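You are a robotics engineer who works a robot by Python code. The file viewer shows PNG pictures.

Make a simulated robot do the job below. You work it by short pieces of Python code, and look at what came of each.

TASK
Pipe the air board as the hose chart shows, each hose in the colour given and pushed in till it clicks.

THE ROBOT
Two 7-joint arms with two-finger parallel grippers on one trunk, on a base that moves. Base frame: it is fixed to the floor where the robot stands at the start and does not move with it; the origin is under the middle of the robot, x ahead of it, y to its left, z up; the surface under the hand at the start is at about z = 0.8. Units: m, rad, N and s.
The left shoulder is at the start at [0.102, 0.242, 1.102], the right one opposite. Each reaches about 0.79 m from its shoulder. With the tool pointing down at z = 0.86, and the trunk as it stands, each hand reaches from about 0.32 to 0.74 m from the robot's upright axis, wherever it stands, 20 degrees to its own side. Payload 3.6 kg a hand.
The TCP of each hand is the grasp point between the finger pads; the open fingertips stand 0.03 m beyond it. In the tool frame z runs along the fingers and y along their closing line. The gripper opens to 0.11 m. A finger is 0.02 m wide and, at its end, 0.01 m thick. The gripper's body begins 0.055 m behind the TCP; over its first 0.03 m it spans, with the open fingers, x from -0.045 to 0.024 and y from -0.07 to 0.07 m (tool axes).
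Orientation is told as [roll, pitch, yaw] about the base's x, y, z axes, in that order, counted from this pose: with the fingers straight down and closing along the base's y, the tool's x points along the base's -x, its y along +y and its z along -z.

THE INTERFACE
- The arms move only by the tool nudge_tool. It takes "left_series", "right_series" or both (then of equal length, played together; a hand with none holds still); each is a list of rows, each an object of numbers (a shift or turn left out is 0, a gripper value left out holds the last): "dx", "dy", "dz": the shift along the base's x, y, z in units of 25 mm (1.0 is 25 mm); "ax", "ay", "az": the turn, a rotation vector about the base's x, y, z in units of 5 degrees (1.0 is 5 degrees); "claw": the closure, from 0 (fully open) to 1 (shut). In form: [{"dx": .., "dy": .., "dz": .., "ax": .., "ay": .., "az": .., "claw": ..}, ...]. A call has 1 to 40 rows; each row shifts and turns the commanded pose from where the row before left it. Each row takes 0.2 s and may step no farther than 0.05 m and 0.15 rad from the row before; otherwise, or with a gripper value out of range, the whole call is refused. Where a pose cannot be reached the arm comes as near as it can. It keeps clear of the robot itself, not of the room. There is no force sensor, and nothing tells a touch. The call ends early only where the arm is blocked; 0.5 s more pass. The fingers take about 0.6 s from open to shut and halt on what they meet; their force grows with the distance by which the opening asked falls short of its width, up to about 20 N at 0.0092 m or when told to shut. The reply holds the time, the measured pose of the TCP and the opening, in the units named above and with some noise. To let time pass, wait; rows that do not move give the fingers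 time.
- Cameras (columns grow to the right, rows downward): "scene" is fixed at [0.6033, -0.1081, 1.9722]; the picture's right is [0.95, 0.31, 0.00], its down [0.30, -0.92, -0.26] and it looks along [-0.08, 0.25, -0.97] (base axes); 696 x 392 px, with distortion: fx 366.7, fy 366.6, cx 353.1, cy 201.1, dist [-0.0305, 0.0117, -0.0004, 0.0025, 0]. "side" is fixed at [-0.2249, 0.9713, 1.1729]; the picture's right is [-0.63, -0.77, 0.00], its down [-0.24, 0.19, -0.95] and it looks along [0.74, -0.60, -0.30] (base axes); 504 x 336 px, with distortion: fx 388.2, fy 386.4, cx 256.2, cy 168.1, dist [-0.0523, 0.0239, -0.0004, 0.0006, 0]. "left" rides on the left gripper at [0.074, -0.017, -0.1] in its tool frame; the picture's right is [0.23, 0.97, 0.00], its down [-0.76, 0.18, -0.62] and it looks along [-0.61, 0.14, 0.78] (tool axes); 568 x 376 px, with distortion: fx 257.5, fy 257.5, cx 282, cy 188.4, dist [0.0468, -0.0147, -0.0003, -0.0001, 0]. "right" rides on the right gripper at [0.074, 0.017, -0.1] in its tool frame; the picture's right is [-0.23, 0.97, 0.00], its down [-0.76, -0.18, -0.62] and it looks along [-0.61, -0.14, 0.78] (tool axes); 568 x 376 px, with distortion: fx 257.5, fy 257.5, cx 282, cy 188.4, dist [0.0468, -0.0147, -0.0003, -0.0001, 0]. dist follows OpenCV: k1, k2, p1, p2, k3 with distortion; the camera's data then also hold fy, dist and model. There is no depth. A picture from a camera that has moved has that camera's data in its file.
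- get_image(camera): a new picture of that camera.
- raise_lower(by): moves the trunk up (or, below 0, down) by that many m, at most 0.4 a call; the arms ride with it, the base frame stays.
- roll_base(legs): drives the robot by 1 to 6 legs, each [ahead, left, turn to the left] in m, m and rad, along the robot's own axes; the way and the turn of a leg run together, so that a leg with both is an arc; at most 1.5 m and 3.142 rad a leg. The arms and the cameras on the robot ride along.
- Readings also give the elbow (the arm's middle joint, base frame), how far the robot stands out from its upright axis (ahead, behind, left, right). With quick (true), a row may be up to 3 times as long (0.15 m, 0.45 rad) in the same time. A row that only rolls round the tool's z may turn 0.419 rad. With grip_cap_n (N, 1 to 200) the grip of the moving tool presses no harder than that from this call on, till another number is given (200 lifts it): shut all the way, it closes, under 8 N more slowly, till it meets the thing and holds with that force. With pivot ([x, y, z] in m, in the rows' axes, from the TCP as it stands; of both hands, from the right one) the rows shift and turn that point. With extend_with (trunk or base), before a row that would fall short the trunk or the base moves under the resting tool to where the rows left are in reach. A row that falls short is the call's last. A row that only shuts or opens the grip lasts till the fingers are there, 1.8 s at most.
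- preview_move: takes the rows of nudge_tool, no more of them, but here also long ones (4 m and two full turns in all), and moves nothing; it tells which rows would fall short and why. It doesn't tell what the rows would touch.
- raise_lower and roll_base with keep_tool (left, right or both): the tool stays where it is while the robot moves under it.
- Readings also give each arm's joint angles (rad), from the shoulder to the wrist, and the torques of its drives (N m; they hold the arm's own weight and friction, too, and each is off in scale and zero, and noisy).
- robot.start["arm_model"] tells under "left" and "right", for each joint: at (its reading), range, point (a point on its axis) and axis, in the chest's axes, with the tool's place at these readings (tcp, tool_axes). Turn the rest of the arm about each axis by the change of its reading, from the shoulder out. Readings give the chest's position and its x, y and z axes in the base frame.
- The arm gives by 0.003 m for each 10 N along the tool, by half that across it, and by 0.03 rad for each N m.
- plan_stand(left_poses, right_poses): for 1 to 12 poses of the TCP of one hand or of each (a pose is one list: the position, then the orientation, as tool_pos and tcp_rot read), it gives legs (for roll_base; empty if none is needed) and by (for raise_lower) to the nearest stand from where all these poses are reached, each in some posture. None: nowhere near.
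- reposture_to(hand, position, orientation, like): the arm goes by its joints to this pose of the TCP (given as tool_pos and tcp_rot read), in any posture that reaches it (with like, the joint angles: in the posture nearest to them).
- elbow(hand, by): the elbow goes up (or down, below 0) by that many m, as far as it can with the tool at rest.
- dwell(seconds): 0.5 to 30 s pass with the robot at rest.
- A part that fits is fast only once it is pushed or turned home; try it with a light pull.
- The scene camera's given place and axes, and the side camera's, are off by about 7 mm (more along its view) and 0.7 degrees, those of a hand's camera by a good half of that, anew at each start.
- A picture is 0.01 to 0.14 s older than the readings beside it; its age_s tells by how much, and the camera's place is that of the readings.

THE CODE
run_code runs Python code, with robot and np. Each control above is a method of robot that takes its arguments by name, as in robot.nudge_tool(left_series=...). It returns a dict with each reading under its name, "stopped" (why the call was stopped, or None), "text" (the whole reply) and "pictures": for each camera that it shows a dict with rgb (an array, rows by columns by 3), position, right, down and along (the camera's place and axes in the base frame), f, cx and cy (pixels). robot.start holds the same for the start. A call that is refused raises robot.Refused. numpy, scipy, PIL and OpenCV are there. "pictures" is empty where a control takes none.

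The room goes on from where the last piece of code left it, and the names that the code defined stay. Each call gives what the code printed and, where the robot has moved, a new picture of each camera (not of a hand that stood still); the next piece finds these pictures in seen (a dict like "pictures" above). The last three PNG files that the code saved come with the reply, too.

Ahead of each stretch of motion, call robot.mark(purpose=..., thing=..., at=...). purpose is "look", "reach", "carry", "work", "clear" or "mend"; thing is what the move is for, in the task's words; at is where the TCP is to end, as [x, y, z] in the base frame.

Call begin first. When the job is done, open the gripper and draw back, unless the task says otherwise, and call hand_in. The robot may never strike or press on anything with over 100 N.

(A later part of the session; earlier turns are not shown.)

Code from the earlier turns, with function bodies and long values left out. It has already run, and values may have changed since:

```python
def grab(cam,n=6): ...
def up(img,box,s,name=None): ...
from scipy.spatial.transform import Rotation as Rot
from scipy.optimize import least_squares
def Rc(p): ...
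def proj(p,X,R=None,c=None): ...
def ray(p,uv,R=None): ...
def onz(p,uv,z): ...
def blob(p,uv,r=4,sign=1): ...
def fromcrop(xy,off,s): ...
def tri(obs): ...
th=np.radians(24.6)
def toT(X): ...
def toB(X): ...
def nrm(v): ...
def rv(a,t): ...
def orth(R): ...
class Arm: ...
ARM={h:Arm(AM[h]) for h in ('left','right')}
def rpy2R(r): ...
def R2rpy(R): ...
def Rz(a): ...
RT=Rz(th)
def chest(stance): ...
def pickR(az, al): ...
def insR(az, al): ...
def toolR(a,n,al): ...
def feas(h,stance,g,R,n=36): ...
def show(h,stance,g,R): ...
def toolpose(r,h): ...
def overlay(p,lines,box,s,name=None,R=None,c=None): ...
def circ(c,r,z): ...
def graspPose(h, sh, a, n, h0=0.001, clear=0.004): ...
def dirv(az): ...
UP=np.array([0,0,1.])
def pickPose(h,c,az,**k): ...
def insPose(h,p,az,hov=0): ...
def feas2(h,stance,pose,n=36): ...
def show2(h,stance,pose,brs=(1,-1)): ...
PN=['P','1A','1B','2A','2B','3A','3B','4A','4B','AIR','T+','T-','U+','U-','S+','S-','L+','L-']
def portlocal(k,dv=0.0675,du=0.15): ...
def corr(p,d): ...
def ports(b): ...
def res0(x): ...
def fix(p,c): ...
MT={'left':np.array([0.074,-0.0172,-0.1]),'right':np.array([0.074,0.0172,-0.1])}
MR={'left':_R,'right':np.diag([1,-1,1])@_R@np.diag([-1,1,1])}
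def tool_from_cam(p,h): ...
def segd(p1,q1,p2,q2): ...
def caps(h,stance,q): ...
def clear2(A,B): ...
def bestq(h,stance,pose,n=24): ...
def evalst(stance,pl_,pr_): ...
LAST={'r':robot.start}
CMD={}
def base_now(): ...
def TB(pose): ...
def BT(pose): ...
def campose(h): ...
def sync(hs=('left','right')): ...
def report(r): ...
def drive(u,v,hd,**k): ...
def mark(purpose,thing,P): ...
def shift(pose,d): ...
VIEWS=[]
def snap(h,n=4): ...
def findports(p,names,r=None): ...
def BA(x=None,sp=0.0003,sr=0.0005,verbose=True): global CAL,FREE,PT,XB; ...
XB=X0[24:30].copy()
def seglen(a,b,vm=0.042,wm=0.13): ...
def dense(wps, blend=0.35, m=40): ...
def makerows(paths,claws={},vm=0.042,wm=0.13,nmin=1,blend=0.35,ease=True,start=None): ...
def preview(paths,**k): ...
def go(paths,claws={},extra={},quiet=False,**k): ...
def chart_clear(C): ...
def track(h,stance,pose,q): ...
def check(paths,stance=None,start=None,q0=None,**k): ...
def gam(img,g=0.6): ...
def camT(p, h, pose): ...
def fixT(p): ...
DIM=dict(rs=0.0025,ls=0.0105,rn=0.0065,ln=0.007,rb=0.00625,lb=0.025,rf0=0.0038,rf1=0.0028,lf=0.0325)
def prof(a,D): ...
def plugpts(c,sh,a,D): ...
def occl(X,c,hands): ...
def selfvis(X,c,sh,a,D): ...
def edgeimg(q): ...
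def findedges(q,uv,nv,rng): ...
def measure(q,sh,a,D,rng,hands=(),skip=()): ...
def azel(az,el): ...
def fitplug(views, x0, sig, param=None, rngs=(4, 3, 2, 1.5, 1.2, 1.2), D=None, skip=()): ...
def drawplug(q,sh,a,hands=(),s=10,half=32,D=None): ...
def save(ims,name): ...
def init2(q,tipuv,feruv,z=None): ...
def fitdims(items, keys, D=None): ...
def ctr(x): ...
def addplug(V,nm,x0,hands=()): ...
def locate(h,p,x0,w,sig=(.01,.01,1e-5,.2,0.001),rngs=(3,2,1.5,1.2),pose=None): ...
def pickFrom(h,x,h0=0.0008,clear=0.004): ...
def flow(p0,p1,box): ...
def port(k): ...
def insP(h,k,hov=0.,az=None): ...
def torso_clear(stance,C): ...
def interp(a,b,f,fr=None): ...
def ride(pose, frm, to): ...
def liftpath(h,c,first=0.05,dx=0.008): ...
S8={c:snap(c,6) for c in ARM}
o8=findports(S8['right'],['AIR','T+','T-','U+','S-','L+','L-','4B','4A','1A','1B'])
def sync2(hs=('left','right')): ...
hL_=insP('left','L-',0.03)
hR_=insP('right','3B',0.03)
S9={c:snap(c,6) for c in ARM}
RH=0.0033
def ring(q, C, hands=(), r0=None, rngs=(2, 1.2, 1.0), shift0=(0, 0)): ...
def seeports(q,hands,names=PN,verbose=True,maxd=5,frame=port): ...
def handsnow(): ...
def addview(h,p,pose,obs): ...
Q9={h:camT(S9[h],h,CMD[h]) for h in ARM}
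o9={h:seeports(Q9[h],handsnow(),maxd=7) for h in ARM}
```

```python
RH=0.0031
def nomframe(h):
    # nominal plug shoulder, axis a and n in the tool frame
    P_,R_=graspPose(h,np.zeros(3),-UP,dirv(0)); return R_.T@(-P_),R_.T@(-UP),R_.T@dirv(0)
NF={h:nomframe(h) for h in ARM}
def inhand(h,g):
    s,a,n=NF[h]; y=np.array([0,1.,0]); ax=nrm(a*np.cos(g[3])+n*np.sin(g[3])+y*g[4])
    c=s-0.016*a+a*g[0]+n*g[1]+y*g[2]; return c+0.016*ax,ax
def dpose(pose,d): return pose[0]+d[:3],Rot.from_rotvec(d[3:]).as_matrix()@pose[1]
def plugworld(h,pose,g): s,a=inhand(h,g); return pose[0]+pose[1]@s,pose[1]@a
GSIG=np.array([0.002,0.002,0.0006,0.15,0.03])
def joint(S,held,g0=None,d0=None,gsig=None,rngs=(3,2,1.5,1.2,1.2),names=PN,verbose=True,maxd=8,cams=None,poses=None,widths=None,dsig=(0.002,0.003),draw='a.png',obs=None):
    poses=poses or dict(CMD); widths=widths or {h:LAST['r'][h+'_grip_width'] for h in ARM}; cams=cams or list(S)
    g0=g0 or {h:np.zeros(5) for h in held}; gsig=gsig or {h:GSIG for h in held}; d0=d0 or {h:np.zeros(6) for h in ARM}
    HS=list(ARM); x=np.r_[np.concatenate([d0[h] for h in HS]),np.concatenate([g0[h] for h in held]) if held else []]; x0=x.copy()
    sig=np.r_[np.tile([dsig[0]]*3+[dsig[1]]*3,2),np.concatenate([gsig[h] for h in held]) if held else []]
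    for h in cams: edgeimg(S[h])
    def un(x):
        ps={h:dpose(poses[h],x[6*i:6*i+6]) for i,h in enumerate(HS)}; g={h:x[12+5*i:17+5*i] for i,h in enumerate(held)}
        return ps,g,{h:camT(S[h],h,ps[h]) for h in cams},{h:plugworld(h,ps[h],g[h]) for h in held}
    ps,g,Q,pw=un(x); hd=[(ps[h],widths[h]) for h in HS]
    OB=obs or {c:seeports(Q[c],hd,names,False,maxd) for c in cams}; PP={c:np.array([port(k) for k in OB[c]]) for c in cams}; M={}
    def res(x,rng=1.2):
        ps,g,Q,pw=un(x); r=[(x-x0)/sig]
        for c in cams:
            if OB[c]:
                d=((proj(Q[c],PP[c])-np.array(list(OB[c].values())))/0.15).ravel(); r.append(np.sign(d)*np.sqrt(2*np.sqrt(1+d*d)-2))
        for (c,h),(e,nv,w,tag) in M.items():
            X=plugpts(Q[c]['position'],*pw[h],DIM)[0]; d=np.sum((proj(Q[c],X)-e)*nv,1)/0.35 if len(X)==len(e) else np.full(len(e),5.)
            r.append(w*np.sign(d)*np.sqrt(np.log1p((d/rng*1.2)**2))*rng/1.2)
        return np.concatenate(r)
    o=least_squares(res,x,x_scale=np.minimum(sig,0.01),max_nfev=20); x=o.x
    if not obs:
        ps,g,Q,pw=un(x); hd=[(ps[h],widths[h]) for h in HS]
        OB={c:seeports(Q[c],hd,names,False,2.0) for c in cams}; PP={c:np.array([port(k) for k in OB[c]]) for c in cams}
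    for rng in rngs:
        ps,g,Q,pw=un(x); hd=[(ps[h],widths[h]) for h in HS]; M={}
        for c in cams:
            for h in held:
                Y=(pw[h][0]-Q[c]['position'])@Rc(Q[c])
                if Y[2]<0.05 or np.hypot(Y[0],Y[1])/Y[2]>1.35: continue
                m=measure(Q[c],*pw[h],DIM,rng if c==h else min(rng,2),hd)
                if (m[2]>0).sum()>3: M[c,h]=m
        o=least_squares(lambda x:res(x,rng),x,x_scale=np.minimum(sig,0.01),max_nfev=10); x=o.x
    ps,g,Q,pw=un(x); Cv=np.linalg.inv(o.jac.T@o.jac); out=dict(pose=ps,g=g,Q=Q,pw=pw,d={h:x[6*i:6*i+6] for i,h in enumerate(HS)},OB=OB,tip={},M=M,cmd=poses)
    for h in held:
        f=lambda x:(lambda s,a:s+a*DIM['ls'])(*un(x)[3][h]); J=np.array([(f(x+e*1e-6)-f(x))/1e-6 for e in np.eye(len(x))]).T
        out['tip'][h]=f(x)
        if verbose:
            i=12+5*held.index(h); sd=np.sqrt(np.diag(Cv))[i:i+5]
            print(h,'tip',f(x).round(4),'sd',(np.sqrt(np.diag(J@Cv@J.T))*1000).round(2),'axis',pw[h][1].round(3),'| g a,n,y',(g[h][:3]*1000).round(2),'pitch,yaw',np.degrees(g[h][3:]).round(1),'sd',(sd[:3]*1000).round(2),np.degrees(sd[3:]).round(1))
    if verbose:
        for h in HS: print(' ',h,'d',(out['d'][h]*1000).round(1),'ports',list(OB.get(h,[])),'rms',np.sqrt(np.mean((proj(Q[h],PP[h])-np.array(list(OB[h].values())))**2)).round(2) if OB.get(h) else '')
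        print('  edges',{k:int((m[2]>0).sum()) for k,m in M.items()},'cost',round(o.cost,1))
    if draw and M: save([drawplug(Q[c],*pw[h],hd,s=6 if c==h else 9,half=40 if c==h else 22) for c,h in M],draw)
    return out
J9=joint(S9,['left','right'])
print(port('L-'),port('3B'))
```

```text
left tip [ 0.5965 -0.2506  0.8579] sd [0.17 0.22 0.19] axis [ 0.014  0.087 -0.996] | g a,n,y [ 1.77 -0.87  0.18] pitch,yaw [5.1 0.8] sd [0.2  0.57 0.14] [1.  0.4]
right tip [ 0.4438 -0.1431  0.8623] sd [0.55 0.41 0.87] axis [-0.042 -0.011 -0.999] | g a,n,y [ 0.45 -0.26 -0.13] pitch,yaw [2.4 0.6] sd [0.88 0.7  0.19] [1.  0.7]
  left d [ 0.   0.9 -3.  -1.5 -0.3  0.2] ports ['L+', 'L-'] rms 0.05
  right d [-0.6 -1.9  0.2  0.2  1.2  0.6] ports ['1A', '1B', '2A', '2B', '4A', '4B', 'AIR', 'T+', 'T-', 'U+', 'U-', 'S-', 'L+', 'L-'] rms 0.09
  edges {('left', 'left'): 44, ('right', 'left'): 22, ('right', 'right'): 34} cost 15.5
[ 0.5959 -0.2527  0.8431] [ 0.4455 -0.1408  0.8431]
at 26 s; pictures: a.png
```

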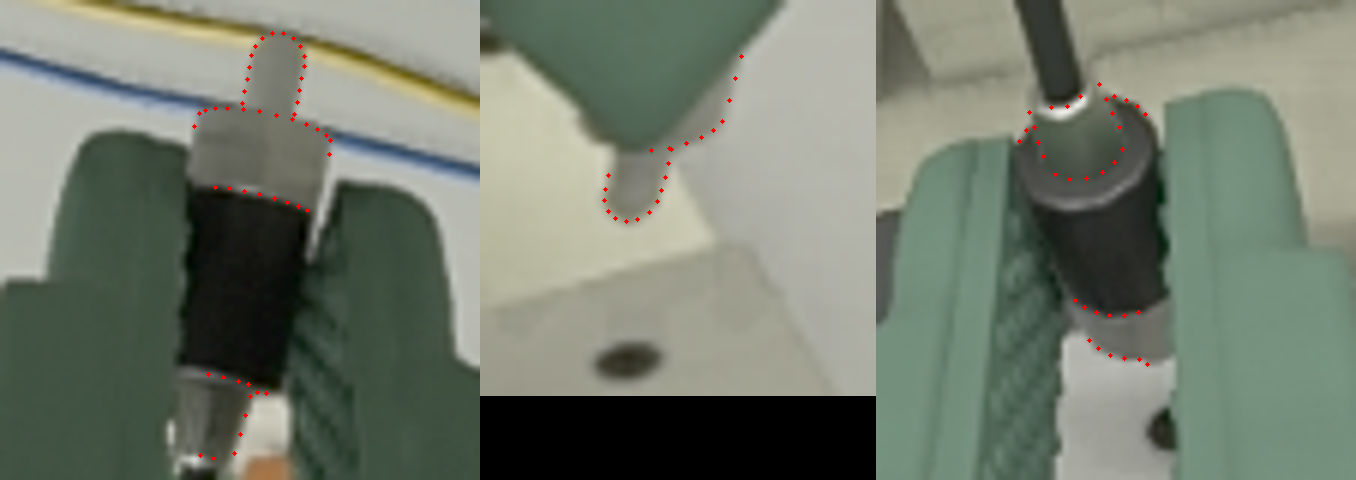

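```python
def aim(h,J,k,tipz,lat=(0,0),frac=1.0):
    # command that stands the plug upright with its tip tipz above port k
    P_,R_=J['pose'][h]; s,a=inhand(h,J['g'][h]); aw=R_@a; ax=np.cross(aw,-UP); ang=np.arcsin(np.linalg.norm(ax))
    R1=(rv(nrm(ax),ang*frac) if ang>1e-6 else np.eye(3))@R_; P1=port(k)+np.array([lat[0],lat[1],tipz])-R1@(s+a*DIM['ls']); d=J['d'][h]
    return P1-d[:3],Rot.from_rotvec(-d[3:]).as_matrix()@R1
def lowest(h,pose,w=0.013):
    return min((pose[0]+pose[1]@np.array([x,y,0.03]))[2] for x in (-.01,.01) for y in (-w/2-.01,w/2+.01))
for h,k in (('left','L-'),('right','3B')):
    t=aim(h,J9,k,-DIM['ls']); print(h,'finger clearance when seated',lowest(h,dpose(t,J9['d'][h]))-port(k)[2])
r=go({'left':[aim('left',J9,'L-',0.003)],'right':[aim('right',J9,'3B',0.003)]},nmin=3)
S10={c:snap(c,6) for c in ARM}
J10=joint(S10,['left','right'],g0=J9['g'],d0=J9['d'])
for h,k in (('left','L-'),('right','3B')): print(h,((J10['tip'][h]-port(k))*1000).round(2))
print(r['left_joint torques'],r['right_joint torques'])
```

```text
left finger clearance when seated 0.00475383295614229
right finger clearance when seated 0.004222828079461061
t 27.4 base [ -0.083  -0.06  -22.365] chest [0.0341, -0.0816, 1.1066]
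  left [ 0.5959 -0.2292  0.8885]  rd-cmd [ 0.1 -0.6 -2.3] cam-cmd [ 1.1  0.4 -1.9] rot [-0.05  0.06 -0.12] w 0.0128 q [ 1.27  0.37 -0.79  1.1   1.85 -1.35 -0.41]
  right [ 0.4196 -0.1402  0.8808]  rd-cmd [ 0.1 -1.1  2.1] cam-cmd [-1.2 -2.1  1.2] rot [-0.2   0.2   0.07] w 0.0131 q [ 1.46  0.07 -1.82  1.9   0.44 -1.78 -0.9 ]
left tip [ 0.5965 -0.2519  0.8462] sd [0.21 0.25 0.19] axis [ 0.  0. -1.] | g a,n,y [ 1.71 -0.58  0.18] pitch,yaw [5.1 0.8] sd [0.09 0.   0.2 ] [0.8 0.6]
right tip [ 0.4451 -0.1402  0.8465] sd [0.65 0.47 1.05] axis [-0.002 -0.005 -1.   ] | g a,n,y [ 0.35 -0.27 -0.15] pitch,yaw [2.4 0.6] sd [1.08 0.81 0.23] [1.1 0.8]
  left d [ 0.6  1.4 -3.  -1.5 -0.4  0.2] ports ['L+'] rms 0.05
  right d [-1.  -1.2  0.5 -5.   3.6 -0.7] ports ['1B', '2A', '2B', '4A', '4B', 'AIR', 'T+', 'T-', 'U+', 'U-', 'S-', 'L+'] rms 0.09
  edges {('left', 'left'): 48, ('right', 'left'): 24, ('right', 'right'): 30} cost 17.8
left [0.61 0.78 3.03]
right [-0.42  0.58  3.33]
[18.42, 0.57, 4.91, 4.64, 0.46, 0.57, 0.03] [11.2, -1.76, 5.48, 2.15, -0.97, -0.22, -0.11]
at 27 s; pictures: scene, right, left, side, a.png
```

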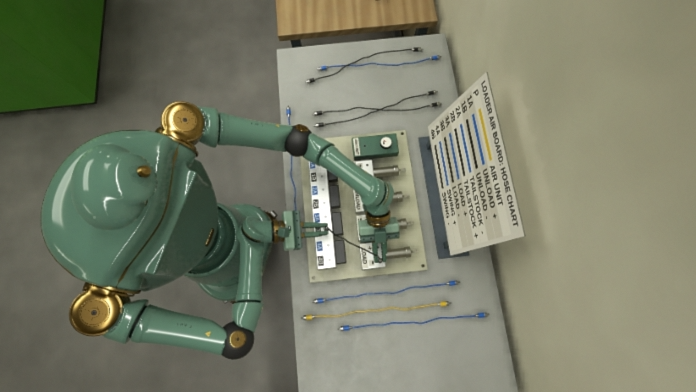

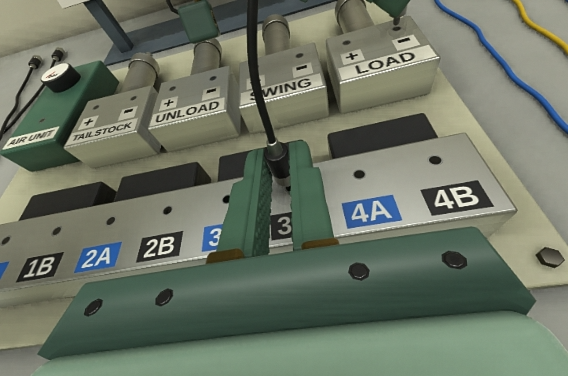

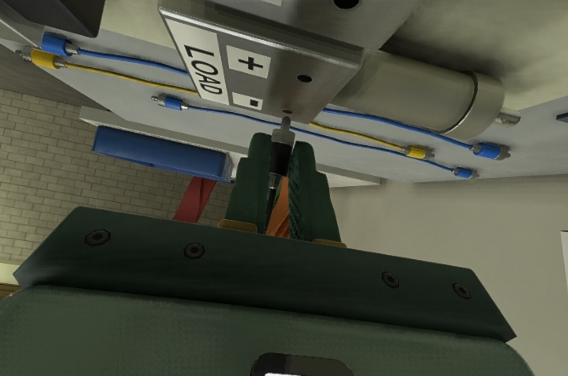

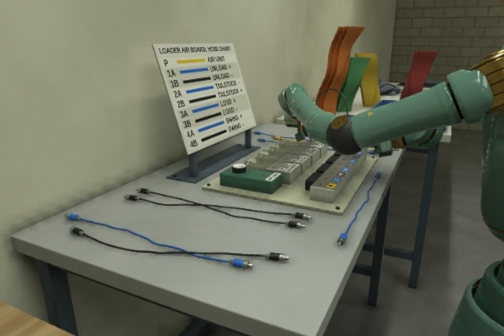

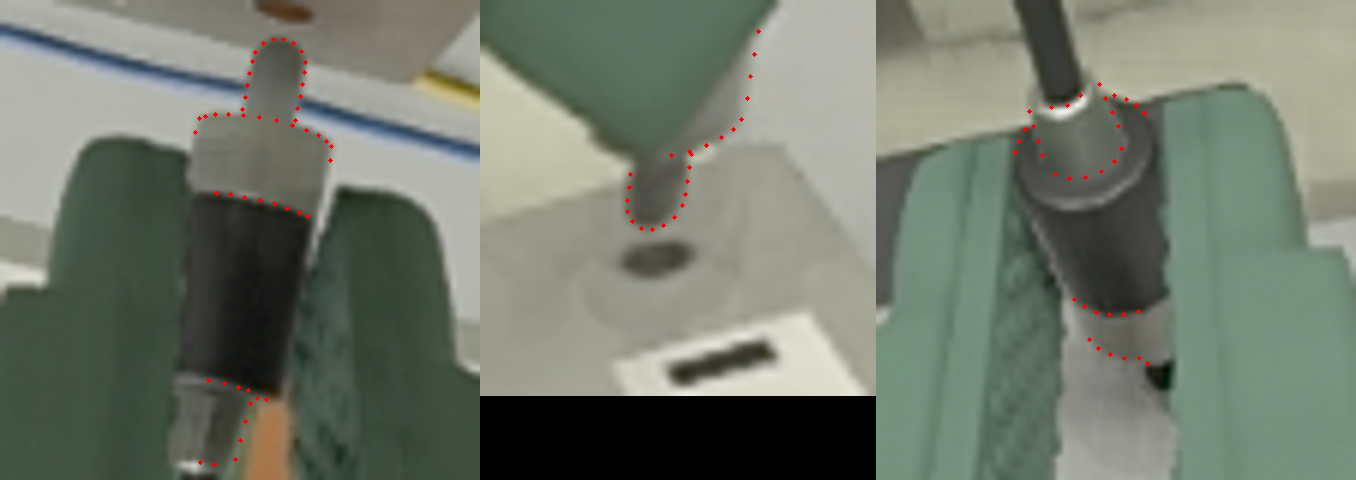

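```python
t=aim('left',J10,'L-',-DIM['ls']); tp=dpose(t,J10['d']['left']); print('left camera height over ports when seated',(tp[0]+tp[1]@MT['left'])-port('L-'))
qq=J10['Q']['right']; cpos=J10['Q']['left']['position']; print(cpos)
for uv in [(200,39),(215,36),(188,36)]:
    d=ray(qq,uv)[0]; s=(cpos[0]-0.015-qq['position'][0])/d[0]; print(qq['position']+d*s-cpos)
up(gam(S10['right']['rgb']),(130,0,430,80),5,'a.png')
```

```text
left camera height over ports when seated [-0.0175  0.1489  0.0395]
[ 0.5802 -0.1014  0.8951]
[-0.015   0.0126 -0.002 ]
[-0.015   0.0004 -0.0028]
[-0.015   0.0204  0.0022]
at 27 s; pictures: a.png
```

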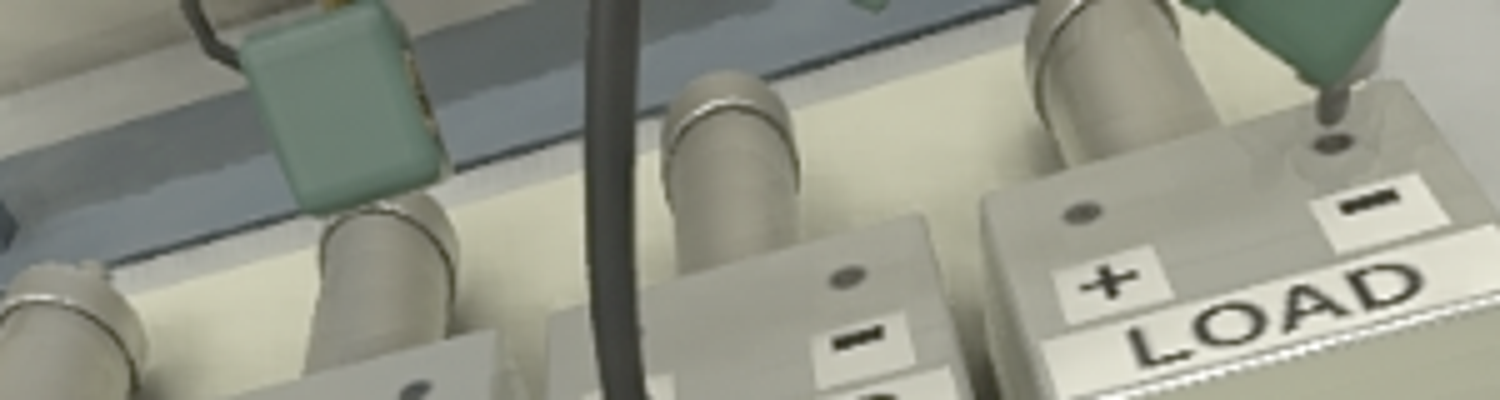

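```python
KK={'left':'L-','right':'3B'}
def tipz_report(J,KK):
    for h in J['tip']: print(h,'tip - port',((J['tip'][h]-port(KK[h]))*1000).round(2),'gap at shoulder',round((J['pw'][h][0][2]-port(KK[h])[2])*1000,2))
def jac(h,r):
    q=np.array(r[h+'_joint angles']); P_,R_,ax,pt=ARM[h].fk(q,True); CR=RT.T@orth(np.array(r['chest axes']).T)
    return (CR@np.cross(ax,P_+R_@[0,0,0.025]-pt).T)
def force(h,r,r0):
    dt=np.array(r[h+'_joint torques'])-np.array(r0[h+'_joint torques']); Jm=jac(h,r); return -np.linalg.lstsq(Jm.T,dt,rcond=None)[0]
r10=LAST['r']
mark('work','black hose for 3B to LOAD -',aim('right',J10,'3B',-DIM['ls'])[0])
r=go({h:[aim(h,J10,KK[h],0.001),aim(h,J10,KK[h],-DIM['ls']-0.0015)] for h in ARM},vm=0.003,blend=0.1)
S11={c:snap(c,6) for c in ARM}
J11=joint(S11,['left','right'],g0=J10['g'],d0=J10['d'])
tipz_report(J11,KK)
for h in ARM: print(h,'force on hand',force(h,r,r10).round(1))
```

```text
t 28.9 base [ -0.083  -0.06  -22.365] chest [0.0328, -0.0818, 1.1063]
  left [ 0.5965 -0.2302  0.8799]  rd-cmd [ 1.3 -0.9  3.4] cam-cmd [1.4 1.3 4.7] rot [-0.57 -0.12 -0.01] w 0.0128 q [ 1.25  0.36 -0.78  1.09  1.84 -1.33 -0.45]
  right [ 0.4181 -0.1414  0.8708]  rd-cmd [-1.8 -1.5  6.8] cam-cmd [-2.  -1.7  3.7] rot [-0.12 -1.08 -0.23] w 0.0131 q [ 1.43  0.07 -1.85  1.88  0.37 -1.76 -0.88]
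left tip [ 0.5963 -0.2517  0.8318] sd [1.75 0.89 1.03] axis [ 0.005  0.001 -1.   ] | g a,n,y [ 1.93 -1.13 -0.  ] pitch,yaw [5.1 1.1] sd [0.3  0.97 0.22] [1.8 0.7]
right tip [ 0.4447 -0.1409  0.8371] sd [0.72 0.53 1.14] axis [-0.001  0.001 -1.   ] | g a,n,y [-0.35  0.15 -0.23] pitch,yaw [2.4 0.5] sd [1.18 0.88 0.26] [1.2 0.8]
  left d [ 1.1  2.9 -2.9 -1.4 -0.3  0.2] ports [] rms 
  right d [-1.3 -1.3  5.1 -5.2  3.2 -4.1] ports ['1B', '2A', '2B', '4A', '4B'] rms 0.04
  edges {('left', 'left'): 41, ('right', 'left'): 13, ('right', 'right'): 29} cost 13.5
left tip - port [  0.46   0.93 -11.34] gap at shoulder -1.58
right tip - port [-0.8  -0.14 -6.  ] gap at shoulder 3.76
left force on hand [ 2.7 -0.3  9.1]
right force on hand [ 1.4 -1.8 10.9]
at 29 s; pictures: scene, right, left, side, a.png
```

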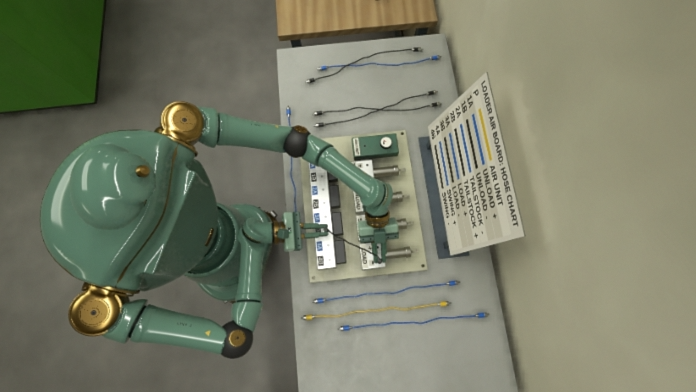

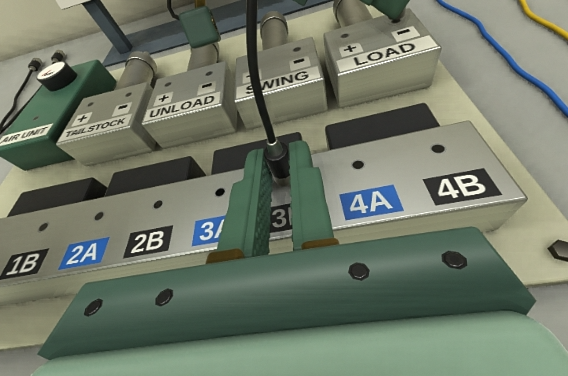

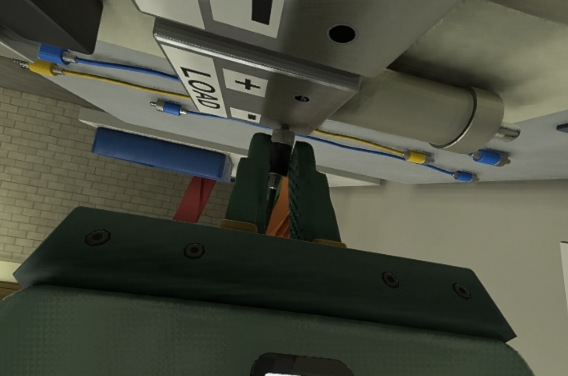

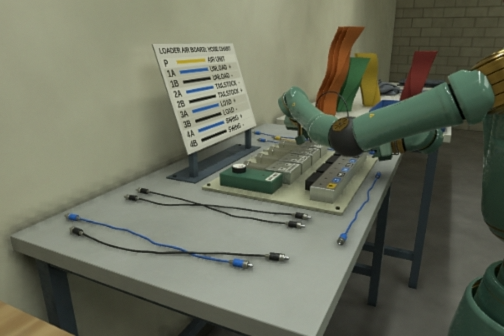

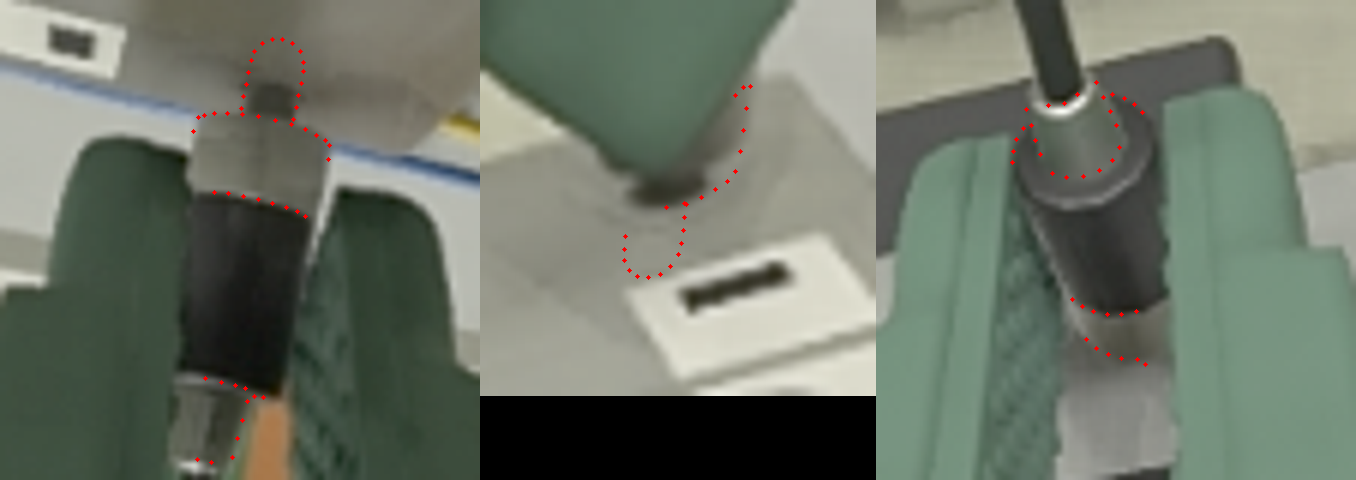

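```python
_measure=measure
def measure(q,sh,a,D,rng,hands=(),skip=()):
    e,nv,w,tag=_measure(q,sh,a,D,rng,hands,skip)
    if a[2]<-0.8:
        X=plugpts(q['position'],sh,a,D)[0]; w=w*(X[:,2]>port('2B')[2]+0.0008)
    return e,nv,w,tag
def dfrom(r):
    out={}
    for h in ARM:
        m=interp(campose(h),BT(toolpose(r,h)),0.5); out[h]=np.r_[m[0]-CMD[h][0],Rot.from_matrix(m[1]@CMD[h][1].T).as_rotvec()]
    return out
def status(g0,r0,held=('left','right'),draw='a.png',n=4):
    S={c:snap(c,n) for c in ARM}; r=LAST['r']
    J=joint(S,list(held),g0=g0,d0=dfrom(r),gsig={h:np.array([0.002,0.0005,0.0004,0.03,0.01]) for h in held},draw=draw,dsig=(0.002,0.004)); tipz_report(J,KK)
    for h in held: print(h,'force on hand',force(h,r,r0).round(1))
    J['S']=S; return J
r=go({h:[shift(CMD[h],(0,0,-0.003))] for h in ARM},nmin=2)
J12=status(J10['g'],r10)
```

```text
t 29.7 base [ -0.083  -0.06  -22.365] chest [0.033, -0.0817, 1.1061]
  left [ 0.5948 -0.2301  0.876 ]  rd-cmd [-0.4 -0.8  2.5] cam-cmd [ 0.8 -0.1  4.5] rot [-0.53 -0.07  0.06] w 0.0128 q [ 1.25  0.36 -0.78  1.08  1.84 -1.33 -0.45]
  right [ 0.419  -0.1416  0.8662]  rd-cmd [-0.9 -1.7  5.2] cam-cmd [-2.4 -1.8  4.8] rot [-0.16 -1.02 -0.23] w 0.0131 q [ 1.43  0.07 -1.85  1.87  0.37 -1.76 -0.87]
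left tip [ 0.596  -0.2539  0.8334] sd [0.47 2.04 0.71] axis [ 0.    -0.006 -1.   ] | g a,n,y [ 1.71 -0.58  0.18] pitch,yaw [5.1 0.8] sd [0.18 0.47 0.24] [1.5 0.5]
right tip [ 0.4455 -0.141   0.8337] sd [0.5  0.31 0.59] axis [ 0.022 -0.    -1.   ] | g a,n,y [ 0.35 -0.27 -0.15] pitch,yaw [2.4 0.6] sd [0.61 0.43 0.17] [0.9 0.5]
  left d [ 0.8  0.4  1.4 -7.9 -0.9 -0.2] ports ['L+'] rms 0.0
  right d [ -1.7  -1.3   4.7  -5.  -18.4  -4.4] ports ['1B', '2A', '2B', '3A', '4A', '4B', 'AIR', 'T+', 'T-', 'U+', 'U-', 'S-', 'L+'] rms 0.11
  edges {('left', 'left'): 21, ('right', 'right'): 27} cost 13.2
left tip - port [ 0.16 -1.23 -9.74] gap at shoulder 0.02
right tip - port [-0.03 -0.21 -9.47] gap at shoulder 0.29
left force on hand [-0.8  4.5 10.4]
right force on hand [ 1.4 -1.8 10.4]
at 30 s; pictures: scene, left, side, a.png
```

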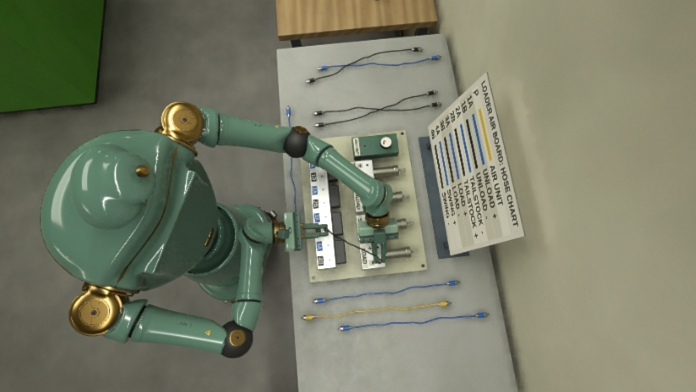

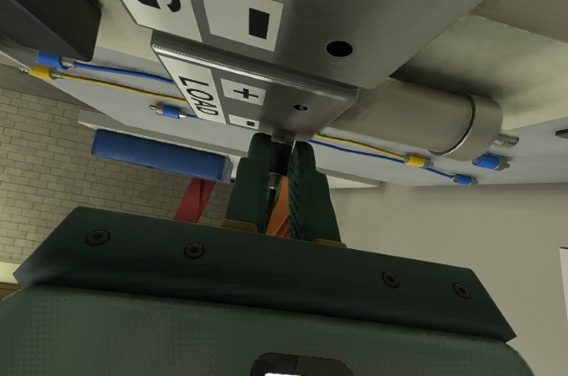

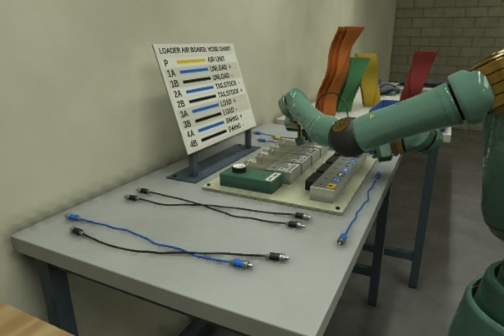

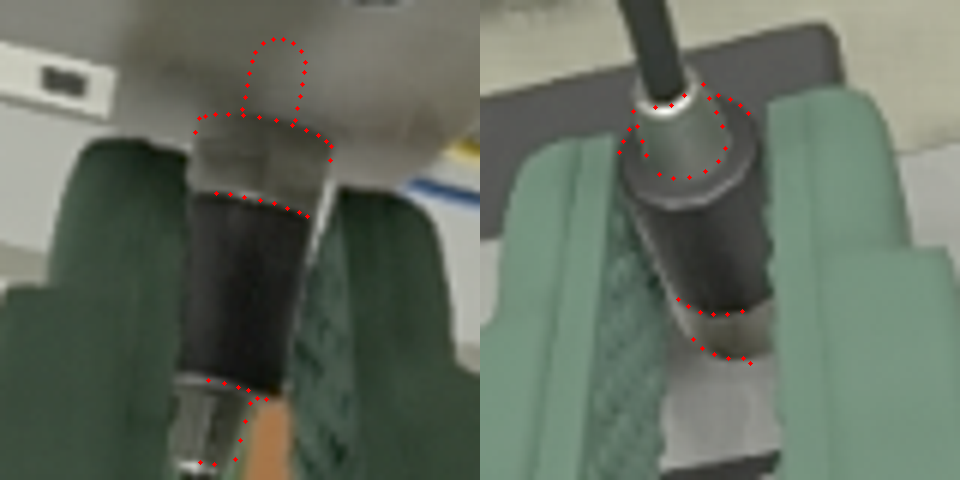

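```python
import inspect
def plugpts(c,sh,a,D):
    w=c-sh; e1=nrm(w-a*(a@w)); e2=np.cross(a,e1); dist=e1@w; X=[];T=[];tag=[]
    def sil(a0,a1,r0,r1,n,t):
        f=np.linspace(0,1,n)[:,None]; r=r0+(r1-r0)*f; ph=np.arccos(r/dist)
        for s in (1,-1): X.append(sh+a*(a0+(a1-a0)*f)+r*(np.cos(ph)*e1+s*np.sin(ph)*e2)); T.append(np.tile(a,(n,1))); tag.extend([t]*n)
    def cir(a0,r,lo,hi,n,t):
        ph=np.radians(np.linspace(lo,hi,n))[:,None]; X.append(sh+a*a0+r*(np.cos(ph)*e1+np.sin(ph)*e2)); T.append(-np.sin(ph)*e1+np.cos(ph)*e2); tag.extend([t]*n)
    sil(-D['lb']+0.0015,-D['ln']-0.001,D['rb'],D['rb'],12,'b'); sil(-D['ln']+0.001,-0.001,D['rn'],D['rn'],4,'n')
    sil(0.001,D['ls']-D['rs'],D['rs'],D['rs'],6,'s'); sil(-D['lf']+0.001,-D['lb']-0.001,D['rf1'],D['rf0'],4,'f')
    cir(-D['ln'],D['rb'],-70,70,12,'bn'); cir(0,D['rn'],-75,75,12,'n0'); cir(-D['lf'],0.0021,-40,40,3,'fh')
    cir(-D['lb'],D['r1'],100,260,14,'b2'); cir(-D['lb'],D['rf0'],-60,60,6,'bf'); cir(-D['lb'],D['rb']*0.98,-70,70,12,'b1')
    ct=sh+a*(D['ls']-D['rs']); v=nrm(c-ct); f1=nrm(a-v*(v@a)); ph=np.radians(np.linspace(-70,70,7))[:,None]
    X.append(ct+D['rs']*(np.cos(ph)*f1+np.sin(ph)*e2)); T.append(-np.sin(ph)*f1+np.cos(ph)*e2); tag.extend(['t']*7)
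    return np.vstack(X),np.vstack(T),np.array(tag)
DIM['r1']=DIM['rb']*0.98
def measure(q,sh,a,D,rng,hands=(),skip=()):
    X,T,tag=plugpts(q['position'],sh,a,D); uv=proj(q,X); t=proj(q,X+T*1e-4)-uv; t/=np.linalg.norm(t,axis=1)[:,None]; nv=np.c_[-t[:,1],t[:,0]]
    rear=a@nrm(q['position']-sh)<-0.4; skip=list(skip)+(['b1'] if rear else ['b2','bf'])
    H,W=q['rgb'].shape[:2]; vis=selfvis(X,q['position'],sh,a,D)&occl(X,q['position'],hands)&(uv[:,0]>3)&(uv[:,0]<W-3)&(uv[:,1]>3)&(uv[:,1]<H-3)&~np.isin(tag,skip)
    if a[2]<-0.8: vis&=X[:,2]>port('2B')[2]+0.0008
    s,m=findedges(q,uv,nv,rng); w=np.clip(m/40,0,1)*vis*(m>6); w*=np.where(np.isin(tag,['b','bn','b1','b2']),1,0.6)
    return uv+nv*s[:,None],nv,w,tag
J12=status(J10['g'],r10,draw=None)
r=go({h:[shift(CMD[h],(0,0,-0.0015))] for h in ARM},nmin=1)
J13=status(J10['g'],r10)
print(flow(J12['S']['left'],J13['S']['left'],(190,60,262,128)),flow(J12['S']['right'],J13['S']['right'],(340,140,400,220)))
```

```text
left tip [ 0.596  -0.2537  0.8335] sd [0.47 2.01 0.71] axis [ 0.009  0.001 -1.   ] | g a,n,y [ 1.65 -0.57 -0.1 ] pitch,yaw [5.5 1.3] sd [0.19 0.45 0.19] [1.4 0.5]
right tip [ 0.4452 -0.1409  0.8339] sd [0.48 0.32 0.57] axis [ 0.017 -0.    -1.   ] | g a,n,y [ 0.13 -0.2  -0.22] pitch,yaw [2.6 0.6] sd [0.59 0.43 0.17] [0.8 0.5]
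  left d [ 0.8  0.4  1.4 -7.9 -0.9 -0.2] ports ['L+'] rms 0.0
  right d [ -1.7  -1.3   4.7  -5.1 -18.5  -4.5] ports ['1B', '2A', '2B', '3A', '4A', '4B', 'AIR', 'T+', 'T-', 'U+', 'U-', 'S-', 'L+'] rms 0.11
  edges {('left', 'left'): 23, ('right', 'right'): 28} cost 14.2
left tip - port [ 0.1  -1.03 -9.68] gap at shoulder 0.08
right tip - port [-0.25 -0.14 -9.25] gap at shoulder 0.51
left force on hand [-0.8  4.5 10.4]
right force on hand [ 1.4 -1.8 10.4]
t 30.0 base [ -0.083  -0.06  -22.365] chest [0.0328, -0.0819, 1.1062]
  left [ 0.5952 -0.2305  0.8759]  rd-cmd [-0.  -1.2  3.9] cam-cmd [0.2 0.3 5.3] rot [-0.59 -0.26  0.05] w 0.0128 q [ 1.25  0.36 -0.78  1.08  1.84 -1.32 -0.46]
  right [ 0.4189 -0.1416  0.8661]  rd-cmd [-1.  -1.7  6.6] cam-cmd [-2.5 -1.9  6.2] rot [-0.14 -1.16 -0.21] w 0.0131 q [ 1.43  0.06 -1.85  1.87  0.36 -1.76 -0.87]
left tip [ 0.5957 -0.2522  0.8334] sd [0.35 0.5  0.2 ] axis [ 0.011  0.007 -1.   ] | g a,n,y [ 1.72 -0.72 -0.1 ] pitch,yaw [6.1 1.3] sd [0.18 0.39 0.19] [1.3 0.5]
right tip [ 0.4452 -0.1409  0.8339] sd [0.48 0.32 0.58] axis [ 0.019 -0.    -1.   ] | g a,n,y [ 0.13 -0.2  -0.21] pitch,yaw [2.7 0.6] sd [0.6  0.43 0.17] [0.8 0.5]
  left d [  0.5   2.    2.7 -11.4  -3.4  -1.5] ports ['S-', 'L+'] rms 0.03
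  right d [ -1.8  -1.2   6.2  -5.  -20.4  -4.9] ports ['1B', '2A', '2B', '4A', '4B', 'AIR', 'T+', 'T-', 'U+', 'U-', 'S-', 'L+'] rms 0.08
  edges {('left', 'left'): 23, ('right', 'left'): 6, ('right', 'right'): 28} cost 14.6
left tip - port [-0.14  0.47 -9.78] gap at shoulder -0.01
right tip - port [-0.27 -0.12 -9.23] gap at shoulder 0.53
left force on hand [ 1.   2.6 11.5]
right force on hand [-1.3 -2.9 13.9]
[-0.2357  1.7022] [-0.0281 -0.0684]
at 30 s; pictures: scene, side, a.png
```

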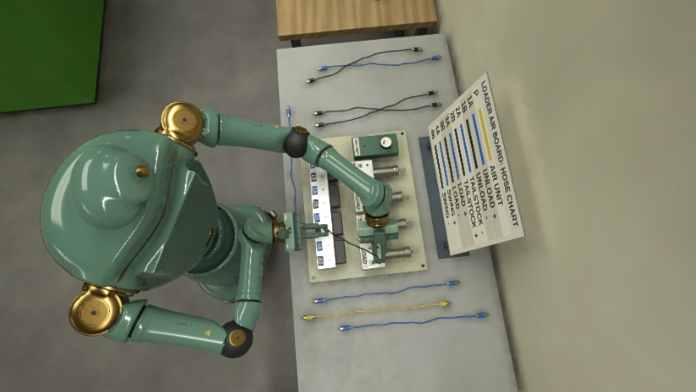

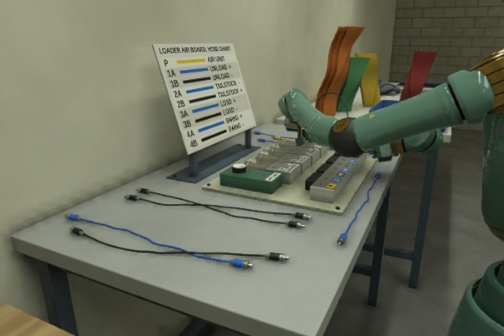

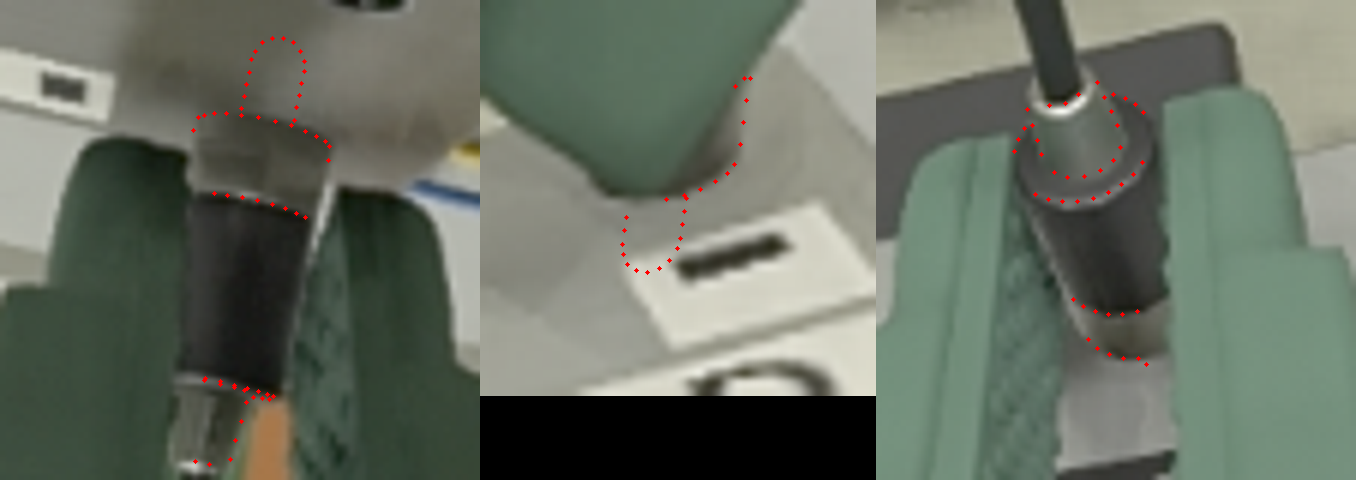

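```python
mark('work','black hose for 3B to LOAD -',CMD['right'][0]+UP*0.0085)
r=go({h:[aim(h,J10,KK[h],-DIM['ls']+0.0028)] for h in ARM},nmin=2)
J14=status(J10['g'],r10)
```

```text
t 30.7 base [ -0.083  -0.06  -22.365] chest [0.0339, -0.0817, 1.1062]
  left [ 0.5955 -0.231   0.8763]  rd-cmd [ 0.3 -1.7 -4.5] cam-cmd [ 1.   1.5 -3.3] rot [ 0.43  0.27 -0.2 ] w 0.0128 q [ 1.26  0.36 -0.79  1.09  1.84 -1.34 -0.43]
  right [ 0.4189 -0.1406  0.8683]  rd-cmd [-1.  -0.7 -0. ] cam-cmd [-0.9 -2.3 -3.4] rot [-0.2   0.58 -0.15] w 0.0131 q [ 1.44  0.07 -1.84  1.88  0.4  -1.76 -0.89]
left tip [ 0.5958 -0.2518  0.8337] sd [0.34 1.01 0.24] axis [-0.002  0.01  -1.   ] | g a,n,y [ 1.64 -0.68  0.12] pitch,yaw [5.2 1. ] sd [0.2  0.46 0.23] [1.5 0.5]
right tip [ 0.4452 -0.1409  0.8339] sd [0.46 0.32 0.59] axis [-0.005 -0.    -1.   ] | g a,n,y [ 0.12 -0.19 -0.26] pitch,yaw [2.4 0.6] sd [0.6  0.43 0.17] [0.8 0.5]
  left d [ 0.8  2.  -5.4  6.6  4.8 -3.2] ports ['S-', 'L+'] rms 0.01
  right d [-1.1 -1.3 -1.9 -4.7  7.1 -2.7] ports ['1B', '2A', '2B', '3A', '4A', '4B', 'AIR', 'T+', 'T-', 'U+', 'U-', 'S-', 'L+'] rms 0.08
  edges {('left', 'left'): 20, ('right', 'right'): 28} cost 11.9
left tip - port [-0.08  0.85 -9.46] gap at shoulder 0.3
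right tip - port [-0.32 -0.11 -9.25] gap at shoulder 0.51
left force on hand [-3.   1.9 -3.2]
right force on hand [ 2.   0.5 -6.9]
at 31 s; pictures: scene, side, a.png
```

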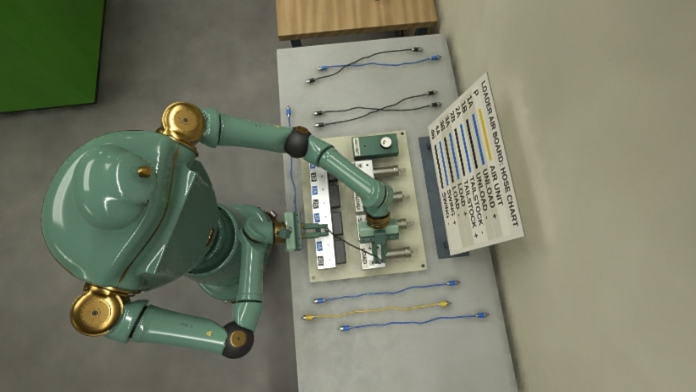

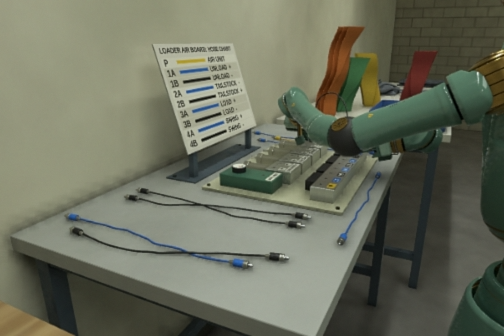

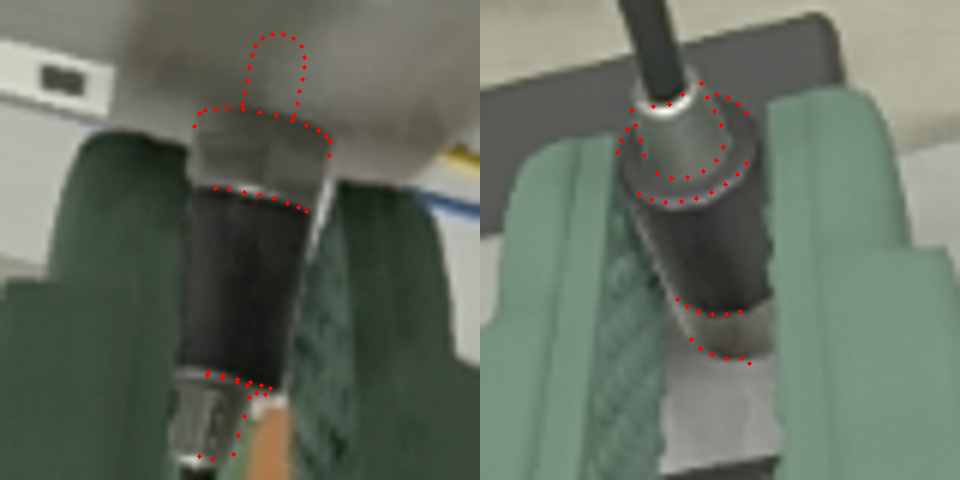

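```python
def archpts(a,b,top=0.16,n=25):
    # a,b: ports; rough shape of the standing hose
    t=np.linspace(0,np.pi,n); span=np.linalg.norm((b-a)[:2]); s=(1-np.cos(t))/2
    return np.array([a+(b-a)*si+UP*(0.033+top*np.sin(ti)**0.75) for si,ti in zip(s,np.clip(t,0,np.pi-1e-9))])
Sc=snap('scene'); Sd=snap('side')
A=archpts(port('L-'),port('3B'),0.15)
a=overlay(fixT(Sd),[([x],(255,0,0)) for x in A],(270,60,400,190),7); b=overlay(fixT(Sc),[([x],(255,0,0)) for x in A],(300,190,430,290),7); save([a,b],'a.png')
```

```text
at 31 s; pictures: a.png
```

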